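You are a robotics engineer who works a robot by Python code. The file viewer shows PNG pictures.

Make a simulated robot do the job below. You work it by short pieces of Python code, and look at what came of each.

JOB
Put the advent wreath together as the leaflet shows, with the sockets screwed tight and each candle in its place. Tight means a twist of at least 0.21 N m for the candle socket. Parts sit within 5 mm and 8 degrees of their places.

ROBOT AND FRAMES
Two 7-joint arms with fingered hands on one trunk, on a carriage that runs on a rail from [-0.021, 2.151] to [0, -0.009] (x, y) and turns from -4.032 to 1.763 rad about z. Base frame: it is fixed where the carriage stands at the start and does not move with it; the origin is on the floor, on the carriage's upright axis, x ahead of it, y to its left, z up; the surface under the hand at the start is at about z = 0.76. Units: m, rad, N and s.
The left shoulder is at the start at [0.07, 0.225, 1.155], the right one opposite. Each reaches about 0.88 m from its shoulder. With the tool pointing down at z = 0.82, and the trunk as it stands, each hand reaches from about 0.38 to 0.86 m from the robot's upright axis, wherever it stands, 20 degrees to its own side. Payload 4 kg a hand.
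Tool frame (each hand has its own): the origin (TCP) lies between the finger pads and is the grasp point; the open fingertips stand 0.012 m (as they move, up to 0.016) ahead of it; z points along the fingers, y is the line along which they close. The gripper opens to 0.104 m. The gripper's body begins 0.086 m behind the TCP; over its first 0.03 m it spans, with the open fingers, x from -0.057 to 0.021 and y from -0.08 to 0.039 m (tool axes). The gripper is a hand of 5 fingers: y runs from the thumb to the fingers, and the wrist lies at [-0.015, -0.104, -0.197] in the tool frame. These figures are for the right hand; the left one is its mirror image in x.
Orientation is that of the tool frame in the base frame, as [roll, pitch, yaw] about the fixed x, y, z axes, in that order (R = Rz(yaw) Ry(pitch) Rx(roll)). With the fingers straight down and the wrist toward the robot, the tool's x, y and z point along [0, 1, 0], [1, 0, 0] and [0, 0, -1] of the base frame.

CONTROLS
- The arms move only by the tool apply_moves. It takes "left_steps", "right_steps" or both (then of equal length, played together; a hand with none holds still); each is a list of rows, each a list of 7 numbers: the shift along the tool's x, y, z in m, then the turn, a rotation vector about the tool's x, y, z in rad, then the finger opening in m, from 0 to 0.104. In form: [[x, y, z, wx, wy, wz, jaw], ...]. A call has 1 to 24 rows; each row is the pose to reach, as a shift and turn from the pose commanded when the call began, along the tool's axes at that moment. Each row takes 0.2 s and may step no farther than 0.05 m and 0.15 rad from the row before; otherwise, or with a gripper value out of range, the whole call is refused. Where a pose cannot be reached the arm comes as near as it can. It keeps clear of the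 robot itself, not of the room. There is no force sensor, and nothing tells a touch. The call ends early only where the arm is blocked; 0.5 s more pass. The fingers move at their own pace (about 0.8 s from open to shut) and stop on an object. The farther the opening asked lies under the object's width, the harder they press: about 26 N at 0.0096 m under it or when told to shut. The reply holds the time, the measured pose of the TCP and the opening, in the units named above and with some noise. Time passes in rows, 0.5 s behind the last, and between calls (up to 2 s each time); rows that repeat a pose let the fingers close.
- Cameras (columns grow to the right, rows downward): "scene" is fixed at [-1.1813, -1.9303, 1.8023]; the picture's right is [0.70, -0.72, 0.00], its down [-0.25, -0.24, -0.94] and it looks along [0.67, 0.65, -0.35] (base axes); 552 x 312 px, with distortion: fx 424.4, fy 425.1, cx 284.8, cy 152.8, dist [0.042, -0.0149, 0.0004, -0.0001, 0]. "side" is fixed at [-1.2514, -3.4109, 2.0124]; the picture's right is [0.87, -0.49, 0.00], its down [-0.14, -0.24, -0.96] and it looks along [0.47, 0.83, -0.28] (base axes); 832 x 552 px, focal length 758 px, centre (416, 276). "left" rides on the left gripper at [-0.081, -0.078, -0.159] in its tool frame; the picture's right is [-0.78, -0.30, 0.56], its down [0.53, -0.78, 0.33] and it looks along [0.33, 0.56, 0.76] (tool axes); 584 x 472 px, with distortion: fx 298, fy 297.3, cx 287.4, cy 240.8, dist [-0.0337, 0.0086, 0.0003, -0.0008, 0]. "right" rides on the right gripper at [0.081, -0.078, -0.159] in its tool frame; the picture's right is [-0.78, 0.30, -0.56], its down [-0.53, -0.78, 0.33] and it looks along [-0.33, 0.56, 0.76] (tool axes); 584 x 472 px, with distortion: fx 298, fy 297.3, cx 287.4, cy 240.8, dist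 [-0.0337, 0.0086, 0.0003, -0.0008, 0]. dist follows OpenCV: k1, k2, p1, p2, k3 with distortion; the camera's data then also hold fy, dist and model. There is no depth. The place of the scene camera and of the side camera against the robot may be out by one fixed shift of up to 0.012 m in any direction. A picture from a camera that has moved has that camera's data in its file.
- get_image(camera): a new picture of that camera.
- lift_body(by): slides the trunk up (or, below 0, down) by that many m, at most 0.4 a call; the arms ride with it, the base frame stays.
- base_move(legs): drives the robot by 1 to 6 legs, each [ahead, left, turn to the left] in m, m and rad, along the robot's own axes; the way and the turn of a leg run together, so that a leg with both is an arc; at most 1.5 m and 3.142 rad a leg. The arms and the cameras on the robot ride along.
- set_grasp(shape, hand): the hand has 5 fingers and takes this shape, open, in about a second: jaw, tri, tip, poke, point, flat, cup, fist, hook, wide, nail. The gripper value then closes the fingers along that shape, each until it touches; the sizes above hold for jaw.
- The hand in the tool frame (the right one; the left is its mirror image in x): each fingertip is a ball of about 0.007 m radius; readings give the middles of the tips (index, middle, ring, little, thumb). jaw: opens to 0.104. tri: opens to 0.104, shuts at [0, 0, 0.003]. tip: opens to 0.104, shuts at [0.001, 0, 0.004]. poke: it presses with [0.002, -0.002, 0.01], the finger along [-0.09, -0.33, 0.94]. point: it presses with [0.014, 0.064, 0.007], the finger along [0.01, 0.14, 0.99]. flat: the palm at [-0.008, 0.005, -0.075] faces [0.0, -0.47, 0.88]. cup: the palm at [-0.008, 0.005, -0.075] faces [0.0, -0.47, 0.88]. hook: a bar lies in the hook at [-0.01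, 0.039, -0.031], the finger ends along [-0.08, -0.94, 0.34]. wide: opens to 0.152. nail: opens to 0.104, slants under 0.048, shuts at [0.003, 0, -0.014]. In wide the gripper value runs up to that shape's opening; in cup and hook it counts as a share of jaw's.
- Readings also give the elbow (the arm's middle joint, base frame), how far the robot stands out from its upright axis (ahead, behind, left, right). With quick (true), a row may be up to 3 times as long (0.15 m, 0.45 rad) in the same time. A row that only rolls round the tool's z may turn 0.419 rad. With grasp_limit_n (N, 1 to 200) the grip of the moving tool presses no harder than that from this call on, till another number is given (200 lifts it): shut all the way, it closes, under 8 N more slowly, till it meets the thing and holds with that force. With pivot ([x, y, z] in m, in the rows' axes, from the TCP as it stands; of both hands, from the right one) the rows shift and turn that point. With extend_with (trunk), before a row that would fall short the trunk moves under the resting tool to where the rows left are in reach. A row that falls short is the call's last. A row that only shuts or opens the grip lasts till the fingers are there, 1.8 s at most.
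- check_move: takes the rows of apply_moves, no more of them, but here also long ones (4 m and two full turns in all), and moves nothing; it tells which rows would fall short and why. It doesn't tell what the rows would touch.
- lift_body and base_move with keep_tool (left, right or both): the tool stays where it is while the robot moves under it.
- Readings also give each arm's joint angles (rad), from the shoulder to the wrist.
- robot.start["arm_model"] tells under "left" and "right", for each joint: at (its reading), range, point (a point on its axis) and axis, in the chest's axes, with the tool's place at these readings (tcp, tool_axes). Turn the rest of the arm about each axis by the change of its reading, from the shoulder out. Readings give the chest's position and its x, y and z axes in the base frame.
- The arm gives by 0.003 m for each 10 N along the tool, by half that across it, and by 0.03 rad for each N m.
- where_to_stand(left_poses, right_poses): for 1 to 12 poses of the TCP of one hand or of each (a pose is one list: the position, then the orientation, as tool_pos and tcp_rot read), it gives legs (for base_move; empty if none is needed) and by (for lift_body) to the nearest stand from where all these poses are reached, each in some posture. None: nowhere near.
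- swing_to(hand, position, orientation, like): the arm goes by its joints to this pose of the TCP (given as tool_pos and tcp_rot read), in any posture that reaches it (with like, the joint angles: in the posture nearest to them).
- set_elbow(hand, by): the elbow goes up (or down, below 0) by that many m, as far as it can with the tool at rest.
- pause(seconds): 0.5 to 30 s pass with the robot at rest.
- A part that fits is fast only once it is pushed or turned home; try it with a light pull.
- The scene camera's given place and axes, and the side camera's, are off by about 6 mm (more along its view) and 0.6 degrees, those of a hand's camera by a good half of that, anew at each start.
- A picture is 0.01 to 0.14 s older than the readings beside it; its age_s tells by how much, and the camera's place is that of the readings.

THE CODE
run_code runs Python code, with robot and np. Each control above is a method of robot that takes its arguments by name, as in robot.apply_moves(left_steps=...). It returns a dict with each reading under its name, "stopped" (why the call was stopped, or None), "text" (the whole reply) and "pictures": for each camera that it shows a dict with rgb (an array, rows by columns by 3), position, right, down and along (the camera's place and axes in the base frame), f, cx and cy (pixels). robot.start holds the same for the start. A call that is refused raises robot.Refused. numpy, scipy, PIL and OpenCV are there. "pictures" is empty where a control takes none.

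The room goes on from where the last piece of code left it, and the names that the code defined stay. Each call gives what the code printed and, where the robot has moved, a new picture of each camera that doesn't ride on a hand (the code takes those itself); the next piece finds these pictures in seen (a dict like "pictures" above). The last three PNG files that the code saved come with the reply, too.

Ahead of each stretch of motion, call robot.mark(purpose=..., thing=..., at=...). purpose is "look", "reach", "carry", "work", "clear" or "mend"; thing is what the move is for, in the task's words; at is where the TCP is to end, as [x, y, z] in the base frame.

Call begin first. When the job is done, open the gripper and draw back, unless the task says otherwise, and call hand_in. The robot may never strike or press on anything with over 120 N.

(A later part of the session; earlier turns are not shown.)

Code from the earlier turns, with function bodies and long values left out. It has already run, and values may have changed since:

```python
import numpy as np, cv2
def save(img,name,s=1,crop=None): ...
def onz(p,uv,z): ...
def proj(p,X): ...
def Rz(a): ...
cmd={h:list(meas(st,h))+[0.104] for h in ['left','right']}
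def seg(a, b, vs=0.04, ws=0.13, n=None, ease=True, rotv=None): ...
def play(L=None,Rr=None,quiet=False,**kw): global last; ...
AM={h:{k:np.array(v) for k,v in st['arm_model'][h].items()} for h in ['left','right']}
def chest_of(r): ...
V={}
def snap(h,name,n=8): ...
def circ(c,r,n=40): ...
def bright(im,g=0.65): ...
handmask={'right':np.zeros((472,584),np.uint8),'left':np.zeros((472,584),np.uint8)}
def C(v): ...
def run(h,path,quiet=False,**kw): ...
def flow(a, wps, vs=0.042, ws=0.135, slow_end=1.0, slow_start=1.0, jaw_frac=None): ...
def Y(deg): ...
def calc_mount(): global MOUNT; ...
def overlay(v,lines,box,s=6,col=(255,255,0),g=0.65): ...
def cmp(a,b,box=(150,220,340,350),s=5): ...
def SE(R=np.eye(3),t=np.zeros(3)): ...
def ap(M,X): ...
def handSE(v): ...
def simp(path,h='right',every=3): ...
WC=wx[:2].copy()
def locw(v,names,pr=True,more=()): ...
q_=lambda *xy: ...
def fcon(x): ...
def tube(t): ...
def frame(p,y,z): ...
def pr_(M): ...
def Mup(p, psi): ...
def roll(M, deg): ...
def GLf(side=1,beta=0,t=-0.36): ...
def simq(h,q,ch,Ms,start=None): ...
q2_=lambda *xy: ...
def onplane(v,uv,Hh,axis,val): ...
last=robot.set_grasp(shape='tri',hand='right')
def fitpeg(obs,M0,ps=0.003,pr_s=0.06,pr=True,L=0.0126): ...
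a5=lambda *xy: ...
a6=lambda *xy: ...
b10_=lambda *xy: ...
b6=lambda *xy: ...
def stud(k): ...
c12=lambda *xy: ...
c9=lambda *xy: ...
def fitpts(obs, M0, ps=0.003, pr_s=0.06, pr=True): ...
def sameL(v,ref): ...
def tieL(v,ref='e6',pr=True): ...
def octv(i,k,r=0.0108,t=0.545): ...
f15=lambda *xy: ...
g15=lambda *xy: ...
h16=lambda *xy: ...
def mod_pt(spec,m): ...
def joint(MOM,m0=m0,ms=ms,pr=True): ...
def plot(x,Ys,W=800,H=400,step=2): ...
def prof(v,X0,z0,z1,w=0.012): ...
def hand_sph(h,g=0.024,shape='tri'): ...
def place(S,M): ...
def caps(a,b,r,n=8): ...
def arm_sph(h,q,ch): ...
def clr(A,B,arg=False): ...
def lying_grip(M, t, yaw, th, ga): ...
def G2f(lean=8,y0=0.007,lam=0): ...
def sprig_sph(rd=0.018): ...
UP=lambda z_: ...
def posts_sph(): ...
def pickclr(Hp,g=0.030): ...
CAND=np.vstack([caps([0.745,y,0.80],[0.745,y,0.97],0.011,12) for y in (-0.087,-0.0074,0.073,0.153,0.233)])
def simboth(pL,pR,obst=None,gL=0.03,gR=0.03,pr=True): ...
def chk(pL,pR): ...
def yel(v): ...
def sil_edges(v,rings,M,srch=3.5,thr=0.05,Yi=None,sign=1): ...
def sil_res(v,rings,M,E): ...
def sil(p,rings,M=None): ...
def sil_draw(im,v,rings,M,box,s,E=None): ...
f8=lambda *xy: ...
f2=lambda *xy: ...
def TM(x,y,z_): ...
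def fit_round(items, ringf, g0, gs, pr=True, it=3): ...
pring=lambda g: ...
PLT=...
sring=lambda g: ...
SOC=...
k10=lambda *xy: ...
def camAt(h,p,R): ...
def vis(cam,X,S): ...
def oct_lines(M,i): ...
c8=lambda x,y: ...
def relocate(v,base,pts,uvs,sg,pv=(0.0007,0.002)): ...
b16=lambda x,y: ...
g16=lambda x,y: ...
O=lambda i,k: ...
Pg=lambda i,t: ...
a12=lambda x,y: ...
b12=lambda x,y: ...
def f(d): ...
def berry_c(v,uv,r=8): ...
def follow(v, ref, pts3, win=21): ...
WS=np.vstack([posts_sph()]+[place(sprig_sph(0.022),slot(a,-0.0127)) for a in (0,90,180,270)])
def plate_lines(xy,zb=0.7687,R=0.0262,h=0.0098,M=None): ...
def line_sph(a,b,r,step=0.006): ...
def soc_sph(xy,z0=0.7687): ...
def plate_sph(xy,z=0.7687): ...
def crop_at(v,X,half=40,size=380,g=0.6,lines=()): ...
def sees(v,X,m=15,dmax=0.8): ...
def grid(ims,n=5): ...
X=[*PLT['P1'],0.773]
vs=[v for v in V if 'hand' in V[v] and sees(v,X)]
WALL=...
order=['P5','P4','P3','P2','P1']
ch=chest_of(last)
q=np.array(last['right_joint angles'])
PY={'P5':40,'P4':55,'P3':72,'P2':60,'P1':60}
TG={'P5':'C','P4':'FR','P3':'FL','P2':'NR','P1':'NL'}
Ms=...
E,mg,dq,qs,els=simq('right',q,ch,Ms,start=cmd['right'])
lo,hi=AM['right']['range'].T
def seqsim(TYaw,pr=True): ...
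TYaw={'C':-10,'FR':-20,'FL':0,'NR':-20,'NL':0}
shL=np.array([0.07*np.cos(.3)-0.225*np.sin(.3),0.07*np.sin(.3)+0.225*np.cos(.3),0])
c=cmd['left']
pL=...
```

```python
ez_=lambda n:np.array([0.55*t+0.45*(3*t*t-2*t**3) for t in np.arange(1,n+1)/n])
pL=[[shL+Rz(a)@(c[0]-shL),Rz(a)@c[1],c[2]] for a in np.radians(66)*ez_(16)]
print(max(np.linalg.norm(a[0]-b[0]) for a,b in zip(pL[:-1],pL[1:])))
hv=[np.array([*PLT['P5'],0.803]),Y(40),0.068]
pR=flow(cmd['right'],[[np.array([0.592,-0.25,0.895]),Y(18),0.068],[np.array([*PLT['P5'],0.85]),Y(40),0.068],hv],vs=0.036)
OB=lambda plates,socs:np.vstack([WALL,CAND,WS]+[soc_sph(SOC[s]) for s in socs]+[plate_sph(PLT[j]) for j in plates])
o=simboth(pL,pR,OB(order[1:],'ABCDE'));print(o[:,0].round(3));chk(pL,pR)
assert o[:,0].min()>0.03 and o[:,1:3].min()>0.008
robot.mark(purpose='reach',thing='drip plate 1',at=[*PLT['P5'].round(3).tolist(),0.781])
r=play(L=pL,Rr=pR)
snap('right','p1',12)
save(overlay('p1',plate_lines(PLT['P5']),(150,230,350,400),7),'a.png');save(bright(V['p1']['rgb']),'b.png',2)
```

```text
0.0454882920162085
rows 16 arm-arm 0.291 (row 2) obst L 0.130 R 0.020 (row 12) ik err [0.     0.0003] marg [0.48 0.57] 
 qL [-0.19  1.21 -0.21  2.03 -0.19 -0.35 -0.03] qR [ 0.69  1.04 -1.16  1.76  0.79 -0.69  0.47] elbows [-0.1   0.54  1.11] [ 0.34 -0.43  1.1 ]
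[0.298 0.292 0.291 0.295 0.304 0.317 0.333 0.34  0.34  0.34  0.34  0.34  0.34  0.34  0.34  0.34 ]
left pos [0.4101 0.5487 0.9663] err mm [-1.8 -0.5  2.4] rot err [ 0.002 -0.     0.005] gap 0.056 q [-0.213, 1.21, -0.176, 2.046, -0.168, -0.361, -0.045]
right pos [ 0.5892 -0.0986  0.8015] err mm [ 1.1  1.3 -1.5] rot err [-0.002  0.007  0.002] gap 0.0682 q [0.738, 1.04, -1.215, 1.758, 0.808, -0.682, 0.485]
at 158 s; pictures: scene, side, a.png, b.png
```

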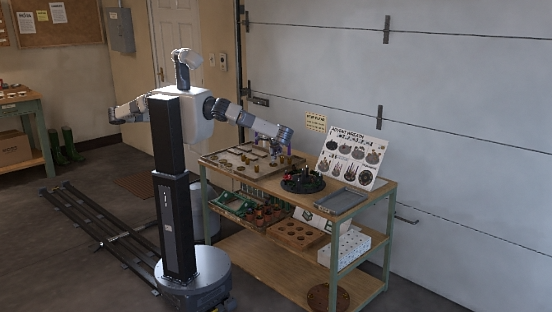

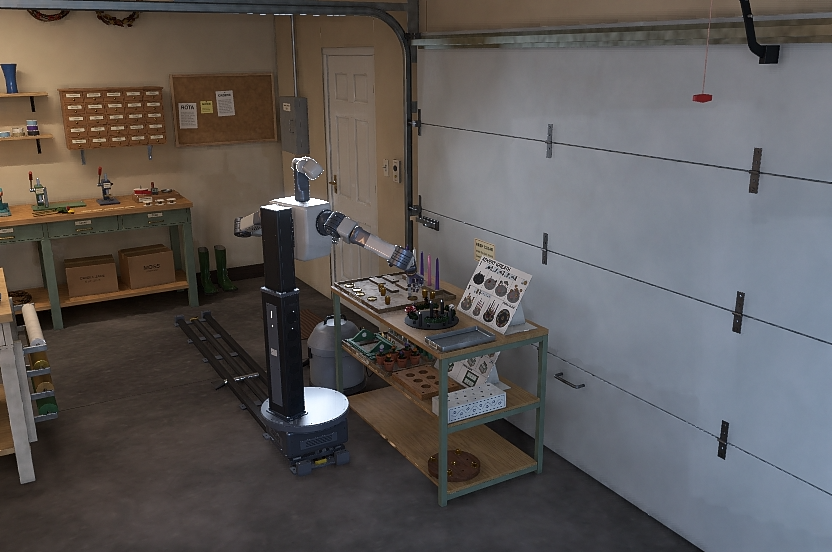

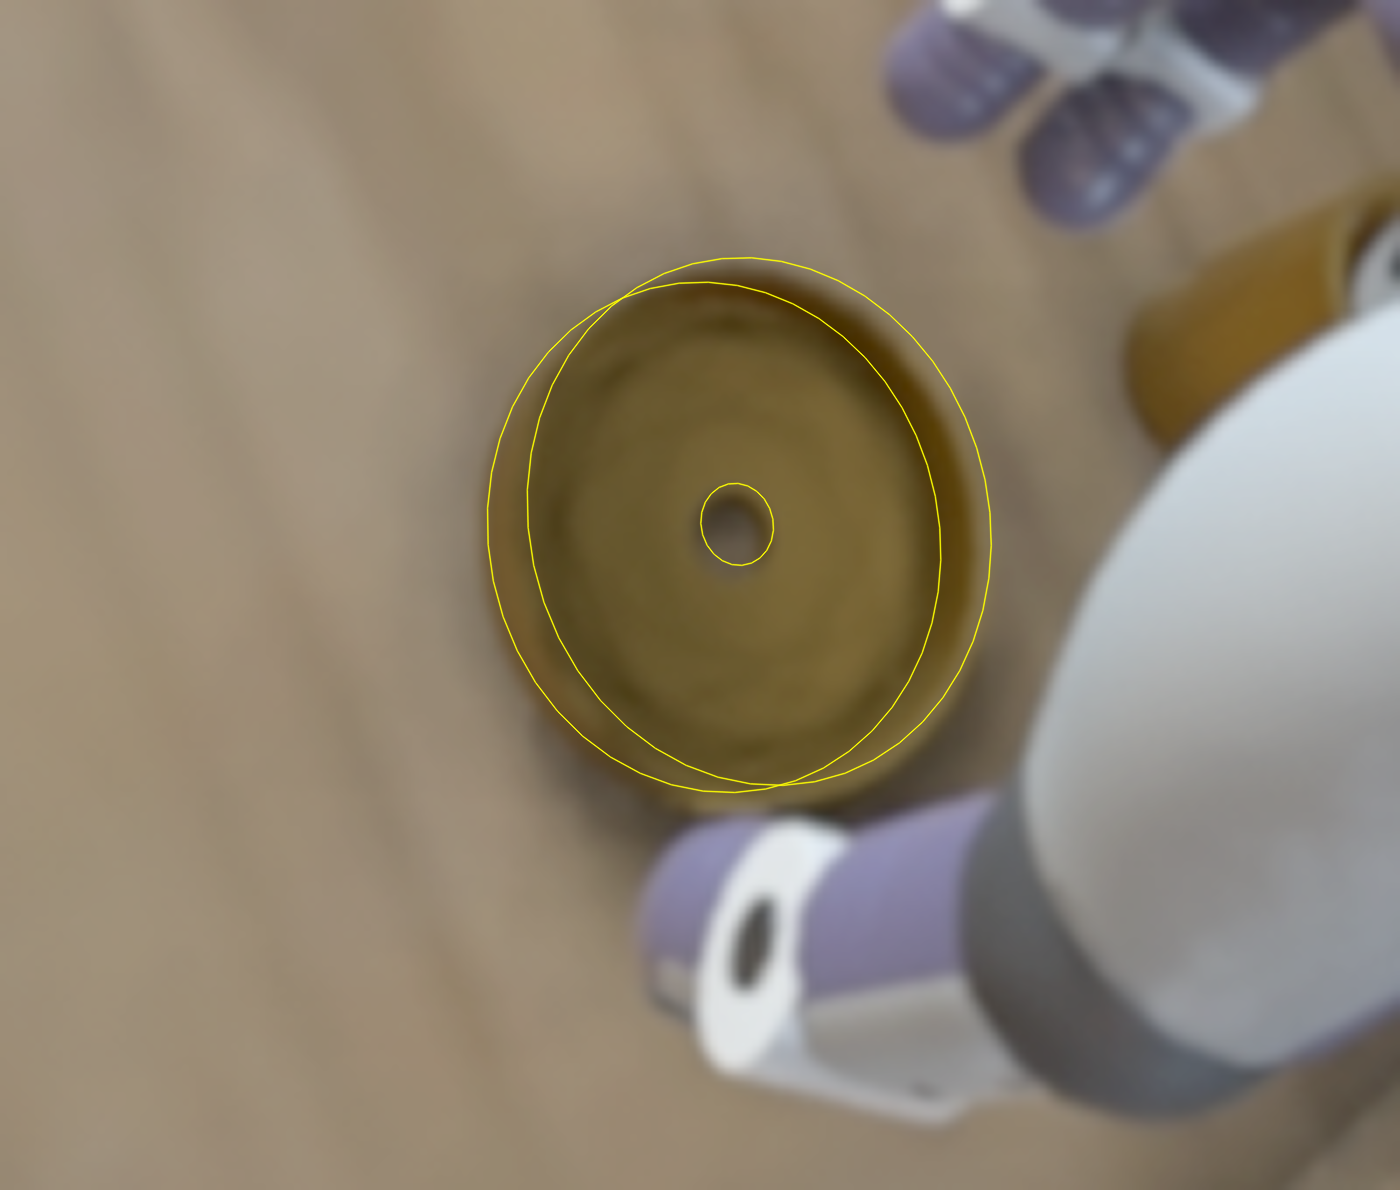

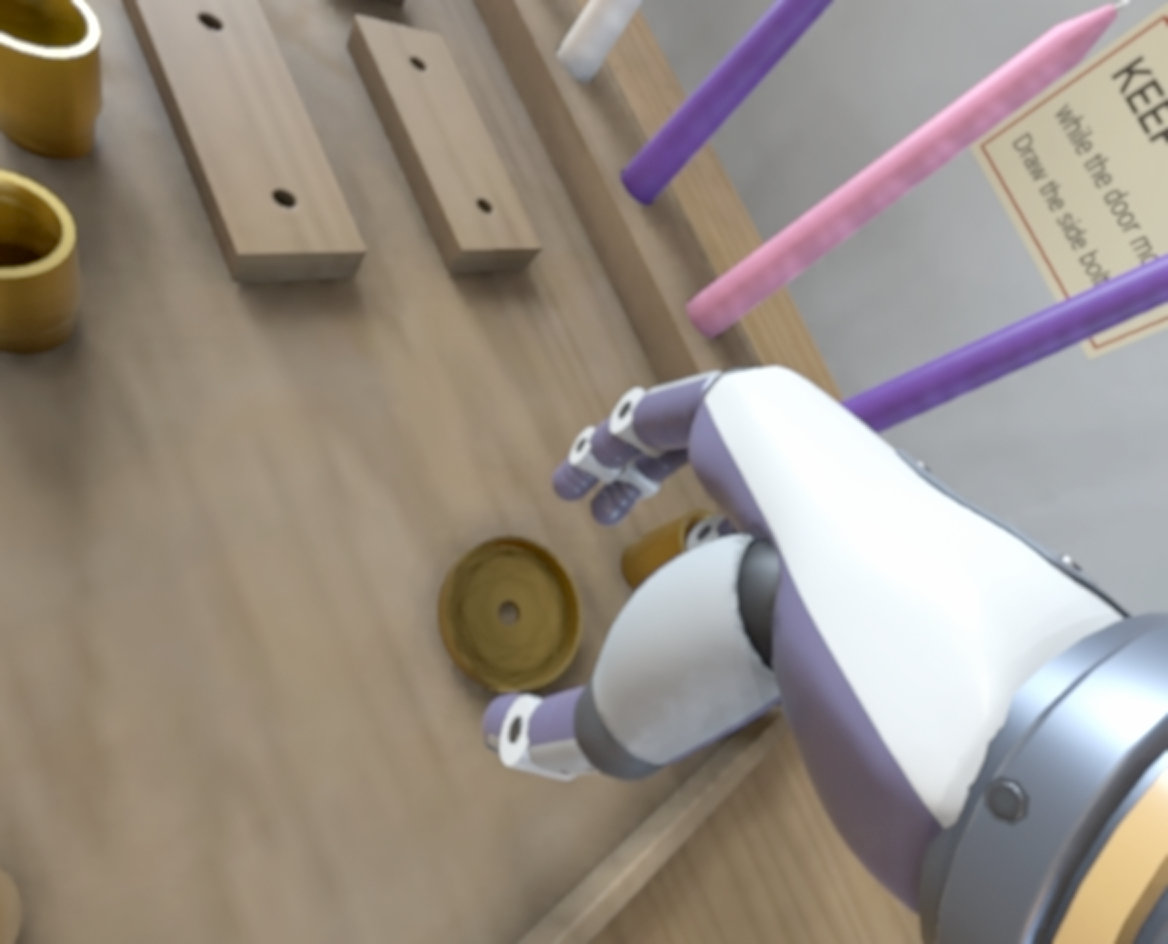

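```python
def hole_c(v,X,r=0.0042,pr=False):
    # centre of the plate's hole: least yellow blob near X
    p=C(v);u=proj(p,X)[0];rp=r*298/((np.array(X)-p['position'])@p['along']);Yi=yel(v)
    for it in range(4):
        yy,xx=np.mgrid[int(u[1])-16:int(u[1])+17,int(u[0])-16:int(u[0])+17];d=np.hypot(xx-u[0],yy-u[1]);y=Yi[yy,xx]
        bg=np.median(y[(d>rp*1.5)&(d<rp*2.2)]);mn=np.percentile(y[d<rp*1.5],5);w=np.clip((bg-y)/(bg-mn)*2.5-0.75,0,1)*(d<rp*1.6)
        u=np.array([(w*xx).sum(),(w*yy).sum()])/w.sum()
    if pr: print('hole',u.round(2),'area r px %.2f'%np.sqrt(w.sum()/np.pi),'pred %.2f'%rp,'contrast %.2f'%(bg-mn))
    return u
u=hole_c('p1',[*PLT['P5'],0.7697],pr=True);X=onz(C('p1'),u,0.7697);print(X,PLT['P5'])
Hn=handSE('p1');c=cmd['right'];off=0.75*(c[0]-Hn[:3,3]);print(off)
g=[np.array([X[0],X[1],0.7788])+Y(40)@[0,0.0007,0]+off*[1,1,0.3],c[1],0.064]
pR=seg(c,g,n=3)
robot.mark(purpose='reach',thing='drip plate 1',at=g[0].round(3).tolist())
r=run('right',pR)
r=play(Rr=[[g[0],g[1],0.0]]*2,grasp_limit_n=10);print(r['right_fingertips'])
snap('right','p2',12)
save(overlay('p2',plate_lines(X[:2]),(170,230,350,390),7),'a.png')
```

```text
hole [253.45 307.1 ] area r px 4.87 pred 5.84 contrast 0.59
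[ 0.5867 -0.1012  0.7697] [ 0.5881 -0.0999]
[-0.0005  0.0002 -0.0001]
right pos [ 0.5881 -0.1013  0.7801] err mm [ 1.3 -0.7  1.3] rot err [0.002 0.001 0.002] gap 0.0634 q [0.698, 1.018, -1.218, 1.712, 0.764, -0.635, 0.494]
right pos [ 0.5882 -0.1009  0.7803] err mm [ 1.4 -0.3  1.5] rot err [ 0.005 -0.001  0.   ] gap 0.05 q [0.698, 1.018, -1.218, 1.712, 0.766, -0.632, 0.494]
[[0.0094, 0.0309, 0.0039], [-0.0089, 0.032, 0.0046], [-0.0252, -0.0075, -0.0561], [-0.0362, -0.0079, -0.062], [-0.0004, -0.0341, 0.0026]]
at 161 s; pictures: scene, side, a.png
```

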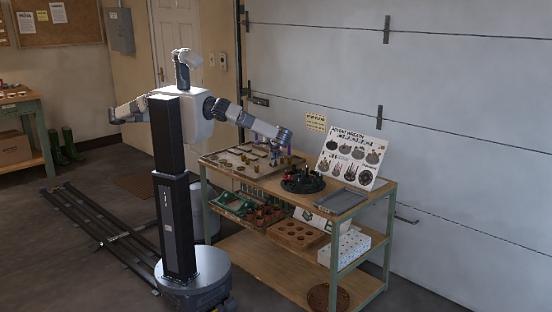

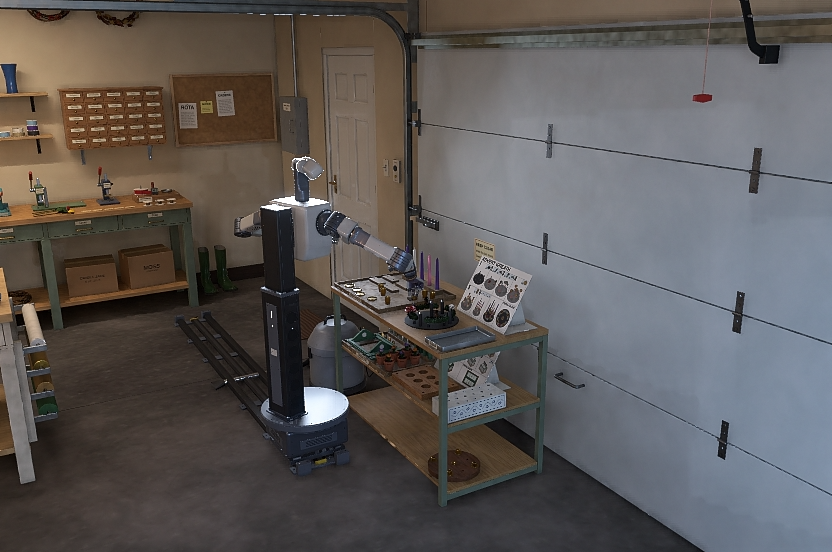

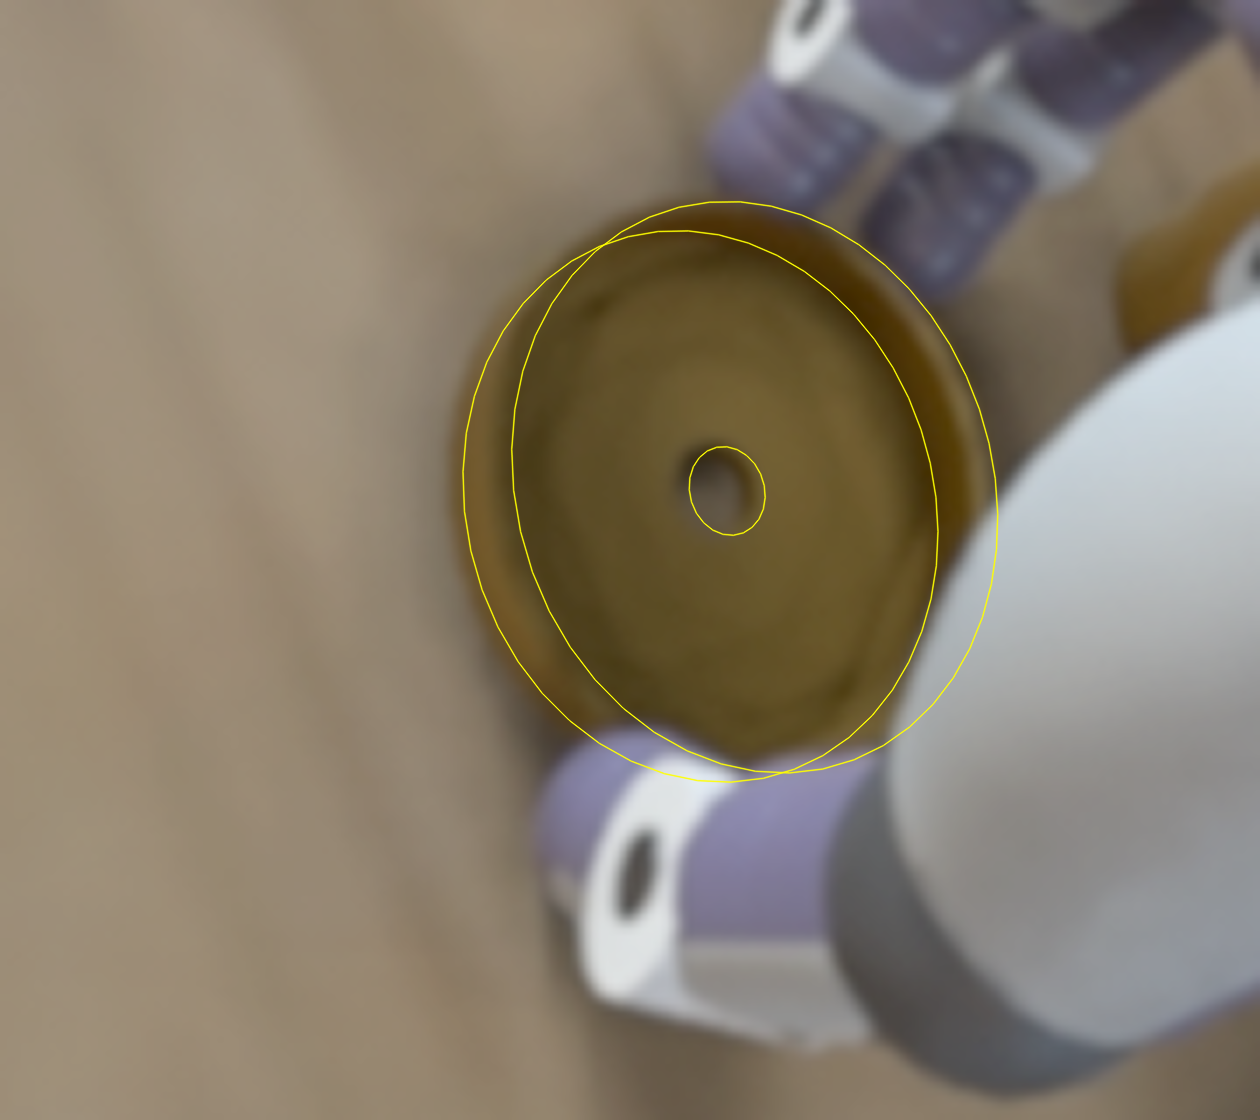

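```python
c=cmd['right'];u1=[c[0]+[0,-0.003,0.045],c[1],0.0]
robot.mark(purpose='carry',thing='drip plate 1 to the centre post',at=(stud('C')+[0,0,-0.003]).round(3).tolist())
r=run('right',seg(c,u1,n=4));print(r['right_fingertips'])
snap('right','p3',16)
save(cmp('p2','p3',(200,245,310,350),8),'a.png');save(overlay('p3',[],(200,245,310,350),12,g=0.6),'b.png')
```

```text
right pos [ 0.5861 -0.1033  0.823 ] err mm [-0.7  0.3 -0.8] rot err [0.001 0.003 0.002] gap 0.0457 q [0.749, 1.079, -1.19, 1.81, 0.834, -0.714, 0.48]
[[0.0086, 0.0302, 0.0048], [-0.0089, 0.0299, 0.0039], [-0.0253, -0.0057, -0.0652], [-0.0366, -0.0063, -0.07], [-0.0002, -0.032, 0.0035]]
at 162 s; pictures: scene, side, a.png, b.png
```

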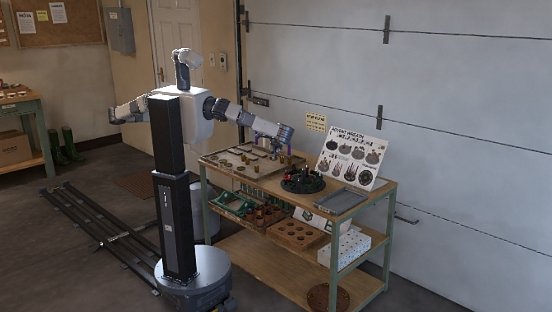

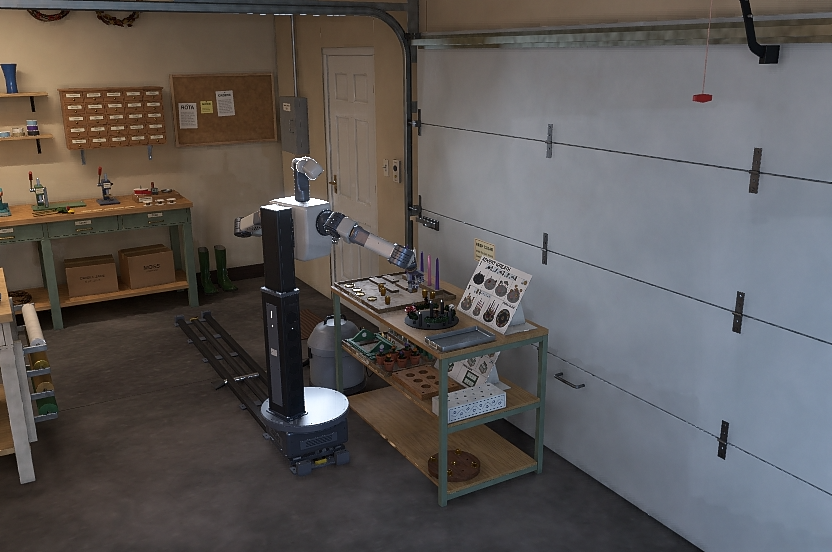

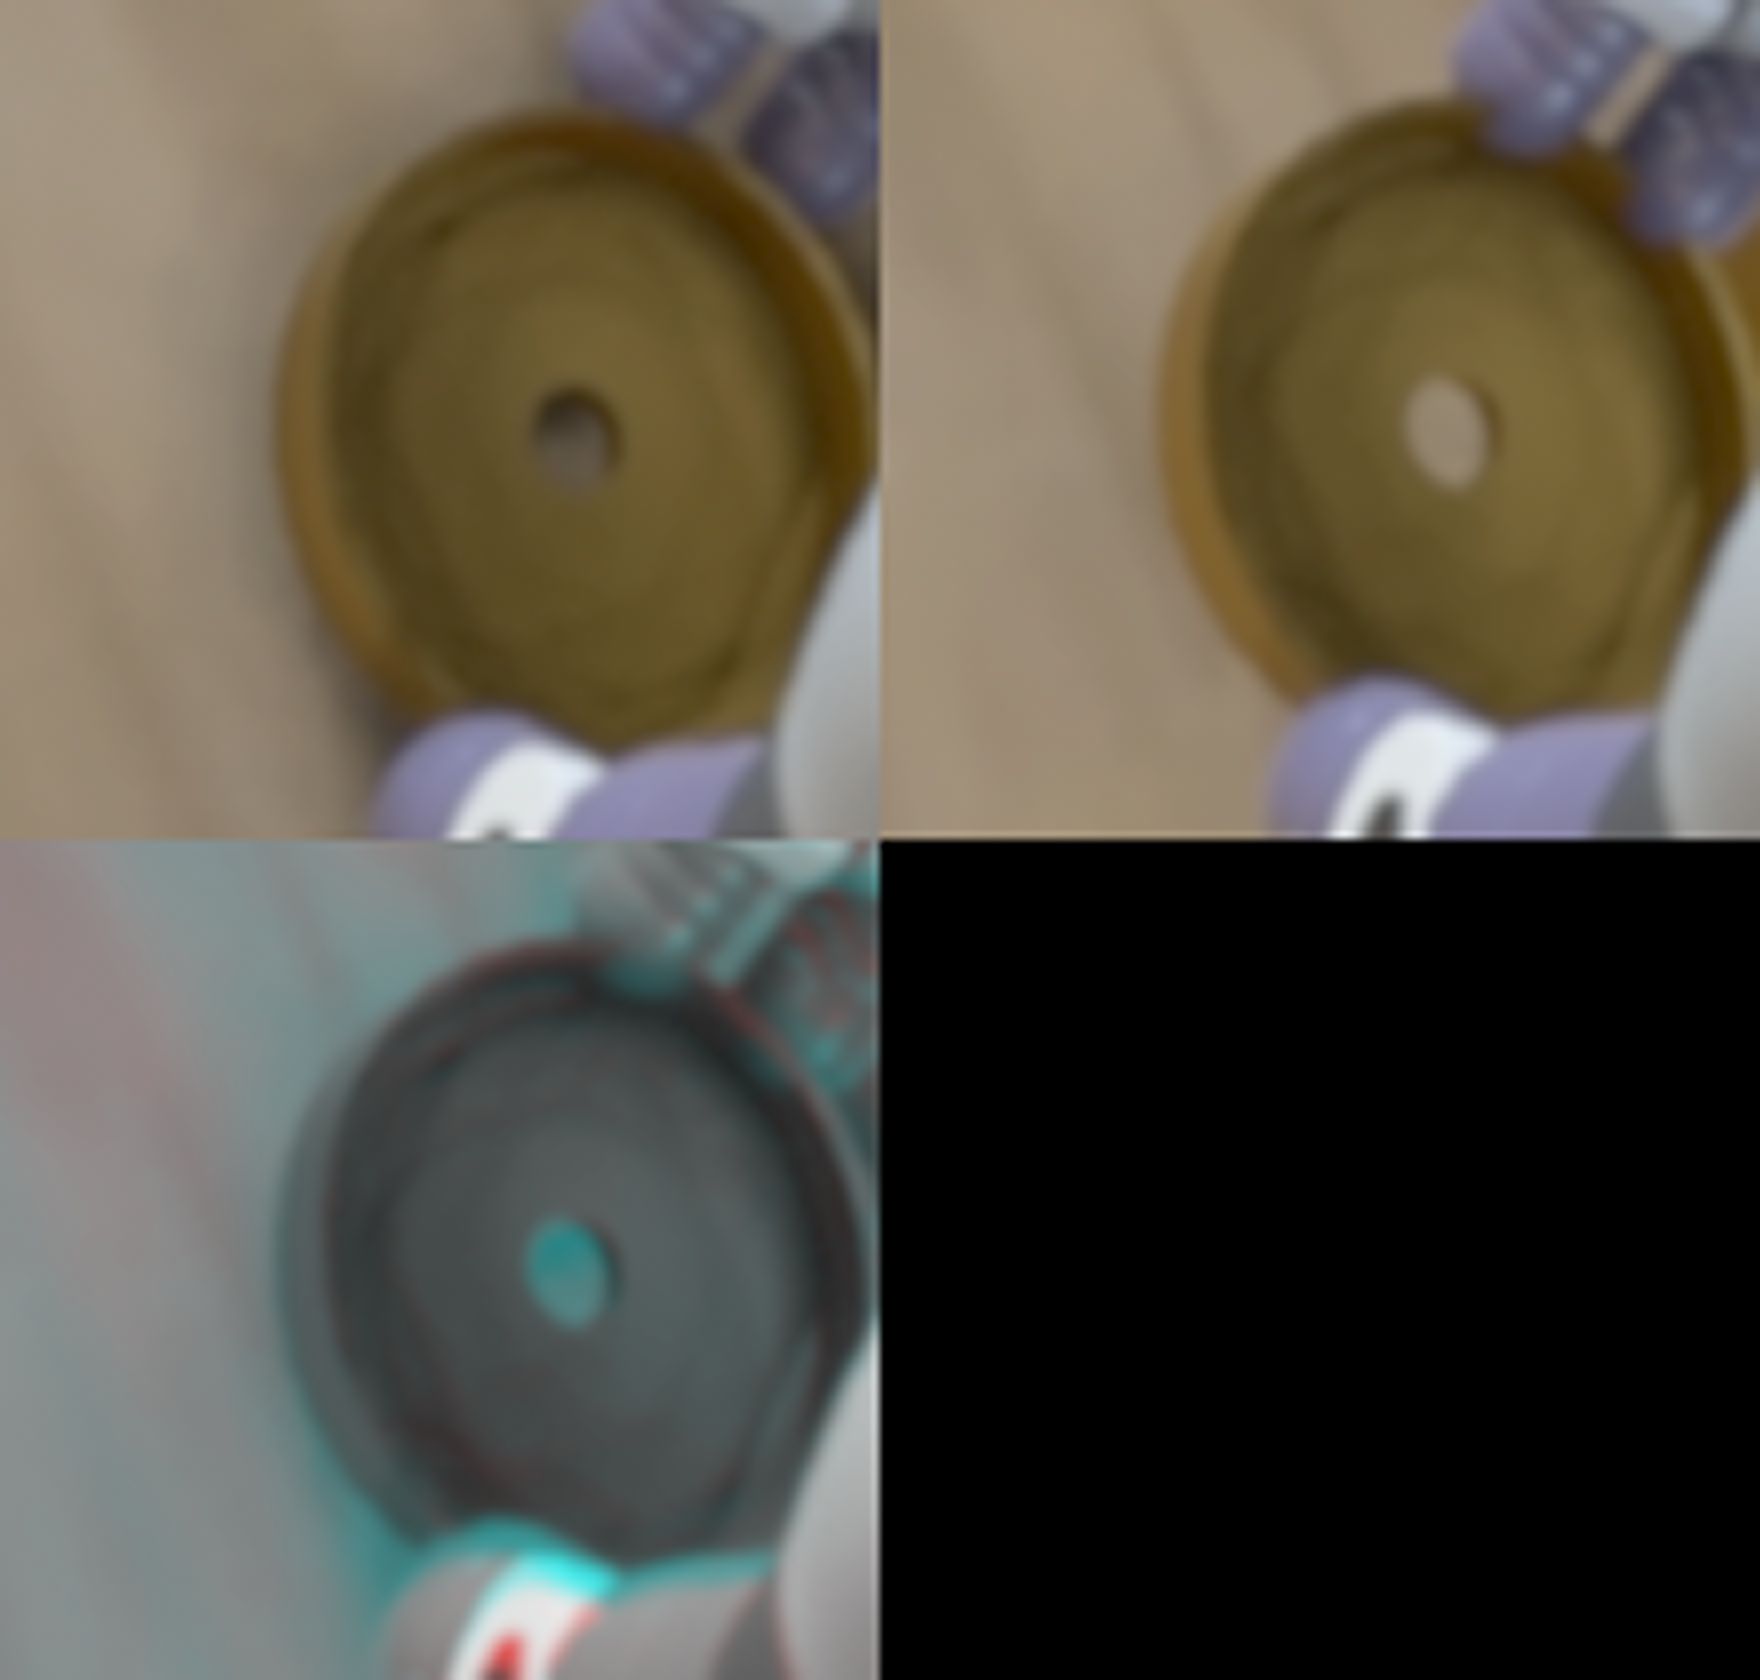

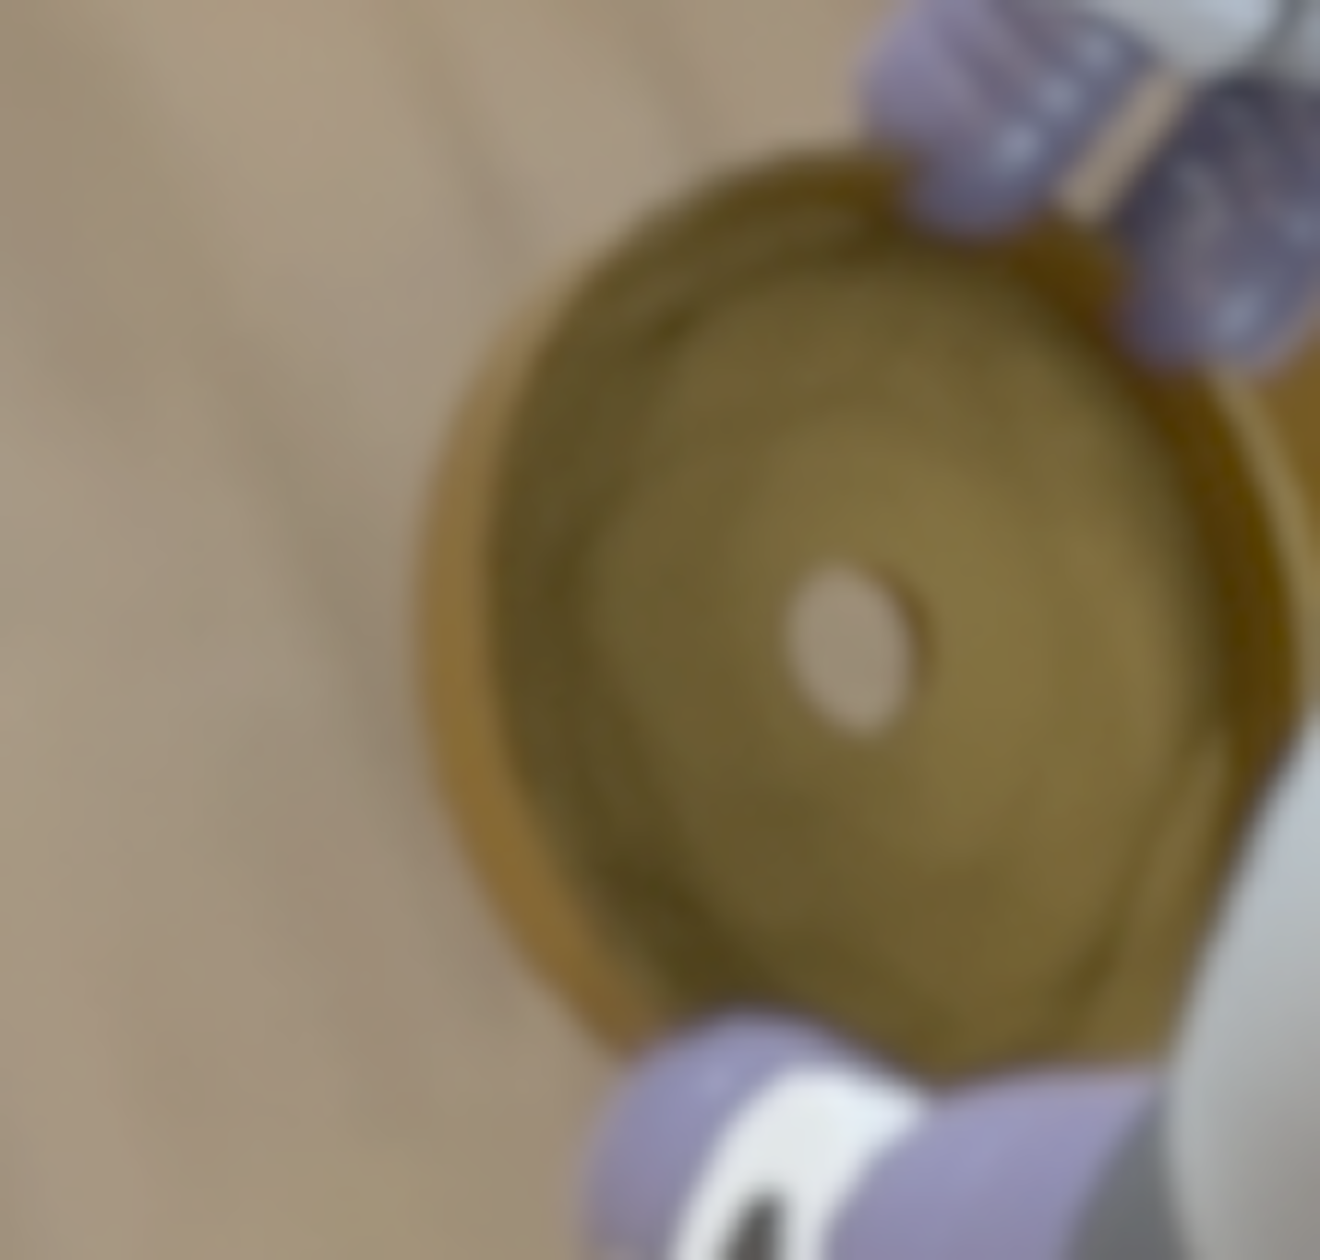

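```python
r=robot.get_image(camera='right');print({k:r[k] for k in r if k not in('pictures','text')})
snap('right','p4',16);save(cmp('p3','p4',(200,245,310,350),8),'a.png')
for v in ('p2','p3','p4'): hole_c(v,ap(handSE(v),[0,-0.0005,0.0105]),pr=True)
```

```text
{'stopped': None, 'taken': ''}
hole [270.86 300.87] area r px 5.13 pred 6.35 contrast 0.61
hole [270.23 298.67] area r px 6.12 pred 6.35 contrast 0.62
hole [270.22 298.67] area r px 6.11 pred 6.35 contrast 0.62
at 162 s; pictures: a.png
```

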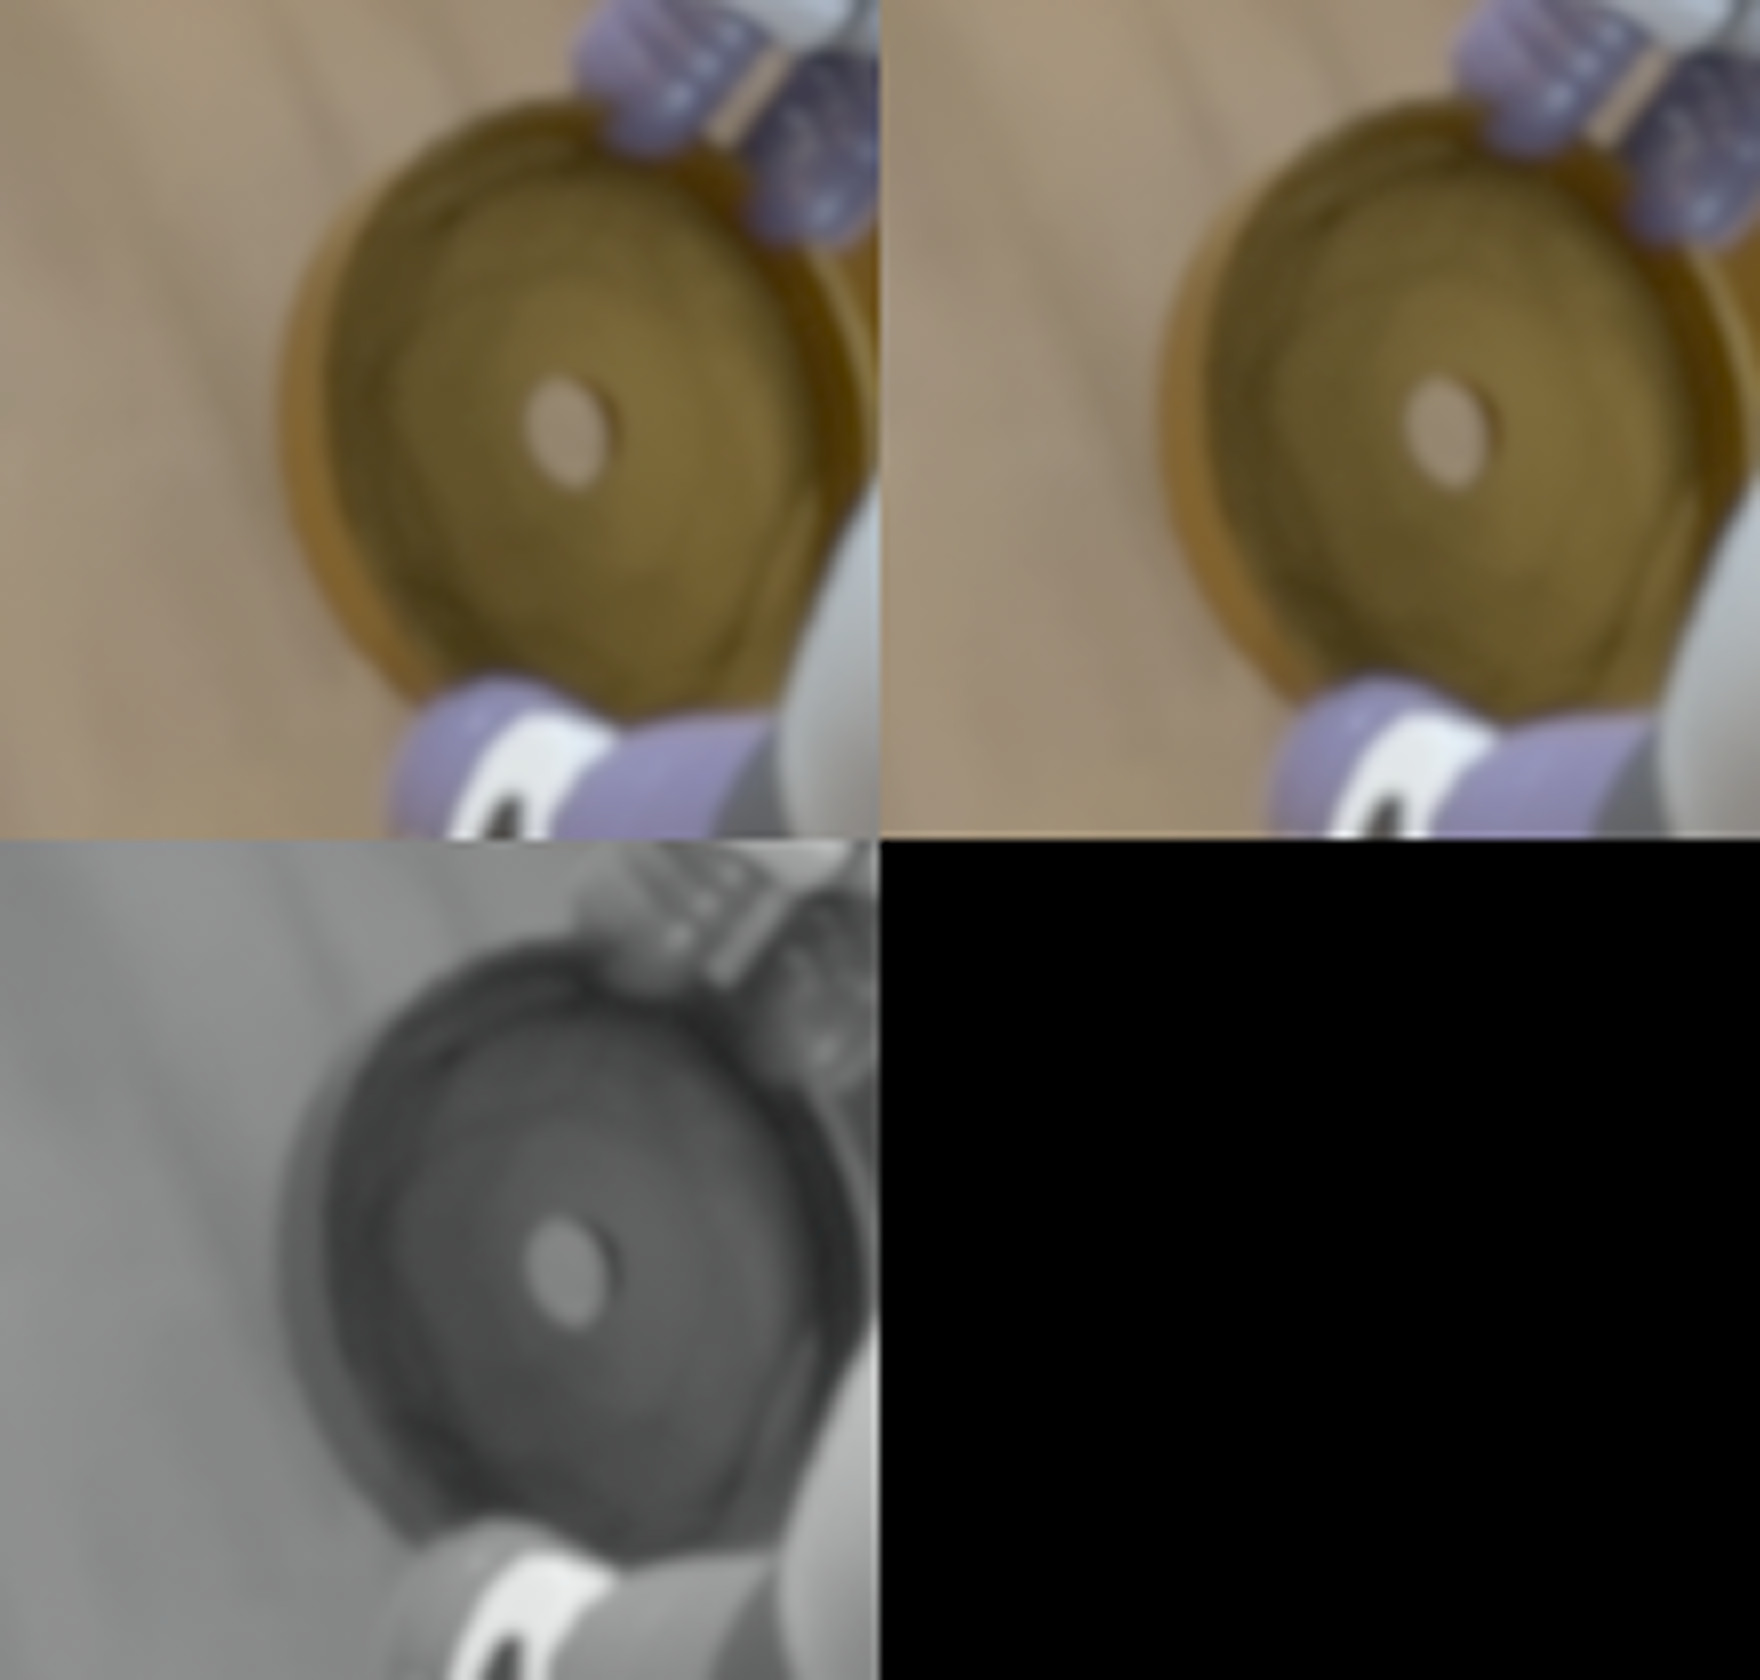

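```python
r=robot.pause(seconds=1.0);last=r;print(r['right_finger_gap'],r['right_fingertips'])
snap('right','p4',16);hole_c('p4',ap(handSE('p4'),[0,-0.0005,0.0105]),pr=True)
```

```text
0.0457 [[0.0086, 0.0302, 0.0048], [-0.0089, 0.0299, 0.0039], [-0.0253, -0.0057, -0.0652], [-0.0366, -0.0063, -0.07], [-0.0002, -0.032, 0.0035]]
hole [270.23 298.66] area r px 6.13 pred 6.35 contrast 0.62
at 163 s; pictures: scene, side
```

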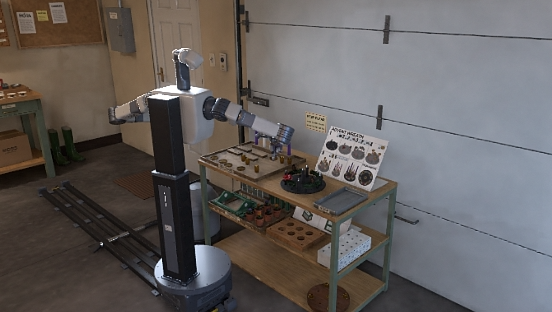

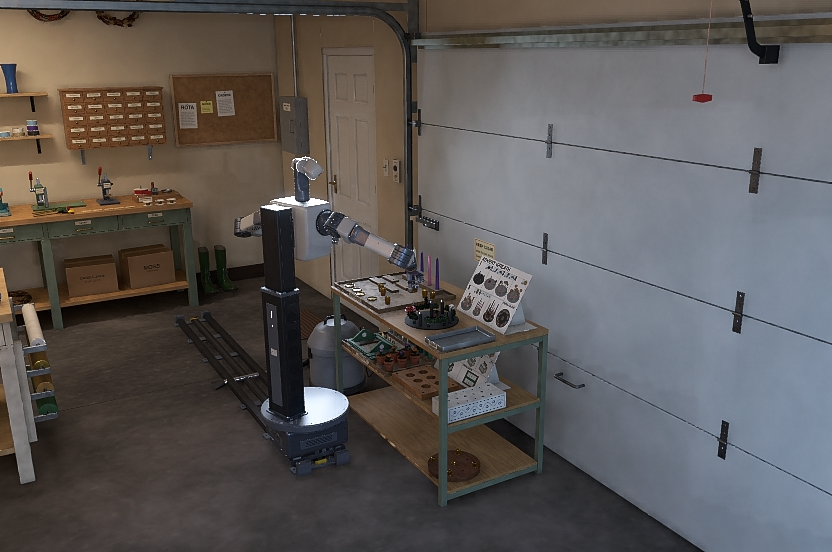

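```python
def camtool(h='right'):
    t,M=MOUNT[h];q=dict(V['p3']);q['position']=t;q['right'],q['down'],q['along']=M;return q
def circ3(t):
    A=2*(t[1:,:2]-t[0,:2]);b=(t[1:,:2]**2).sum(1)-(t[0,:2]**2).sum();c=np.linalg.solve(A,b);return c,np.linalg.norm(t[0,:2]-c)
def plate_in_hand(v,zt=0.0106,pr=True):
    u=hole_c(v,ap(handSE(v),[0,-0.0005,zt]));X=onz(camtool(),u,zt);c,R=circ3(V[v]['tips'][[0,1,4]])
    if pr: print('hole uv',u.round(2),'in hand',np.round(X*1e3,2),'tip circle',np.round(c*1e3,2),round(R*1e3,2))
    return X
PH=plate_in_hand('p4')
def plate_pose(k,yaw,dz,PH):  # plate's underside dz over the stud's top
    R=Y(yaw);return [stud(k)+[0,0,dz+0.001]-R@PH,R,0.0]
h1=plate_pose('C',-10,0.004,PH);h0=[h1[0]+[0.003,0.01,0.028],h1[1],0.0]
pR=flow(cmd['right'],[[np.array([0.572,-0.18,0.89]),Y(28),0.0],h0,h1],vs=0.038)
o=simboth(None,pR,OB(order[1:],'ABCDE'));PS=plate_sph([0,0],0.0);PS[:,2]=0.0065
print([round(clr(place(PS,SE(s[1],s[0])),OB(order[1:],'ABCDE')),3) for s in pR])
r=run('right',pR)
snap('right','p5',16)
st=[circ(stud(k),0.0034) for k in ('C','NL','FL','FR','NR')]+[circ(stud(k)-[0,0,0.0155],0.0088) for k in ('C','NL','FL','FR','NR')]
locw('p5',[]);plate_in_hand('p5')
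save(overlay('p5',st+[circ([*WC,0.766],0.1327,80)],(0,100,420,472),3),'a.png');save(np.hstack([overlay('p5',l_,(250,280,290,320),22,g=0.6) for l_ in ([],st)]),'b.png')
```

```text
hole uv [270.23 298.66] in hand [ 0.74 -0.24 10.6 ] tip circle [ 0.37 -0.36] 31.65
rows 11 arm-arm 0.340 (row 0) obst L 0.210 R 0.012 (row 10) ik err [0.0001 0.    ] marg [0.48 0.42] 
 qL [-0.19  1.2  -0.19  2.03 -0.17 -0.35 -0.05] qR [ 0.61  1.83 -1.36  2.01  0.49 -0.5   1.51] elbows [-0.1   0.54  1.11] [ 0.2  -0.52  1.3 ]
[np.float64(0.04), np.float64(0.063), np.float64(0.08), np.float64(0.089), np.float64(0.06), np.float64(0.041), np.float64(0.041), np.float64(0.043), np.float64(0.03), np.float64(0.02), np.float64(0.014)]
right pos [ 0.5116 -0.424   0.879 ] err mm [-1.1 -0.8  0.4] rot err [-0.004  0.004 -0.   ] gap 0.0457 q [0.644, 1.836, -1.382, 2.007, 0.518, -0.513, 1.478]
p5 dv [-0.51 -0.1   0.44 -0.53 -2.9   0.16] res [] edge 32 0.22
hole uv [270.94 298.49] in hand [ 0.29  0.12 10.6 ] tip circle [ 0.37 -0.36] 31.65
at 166 s; pictures: scene, side, a.png, b.png
```

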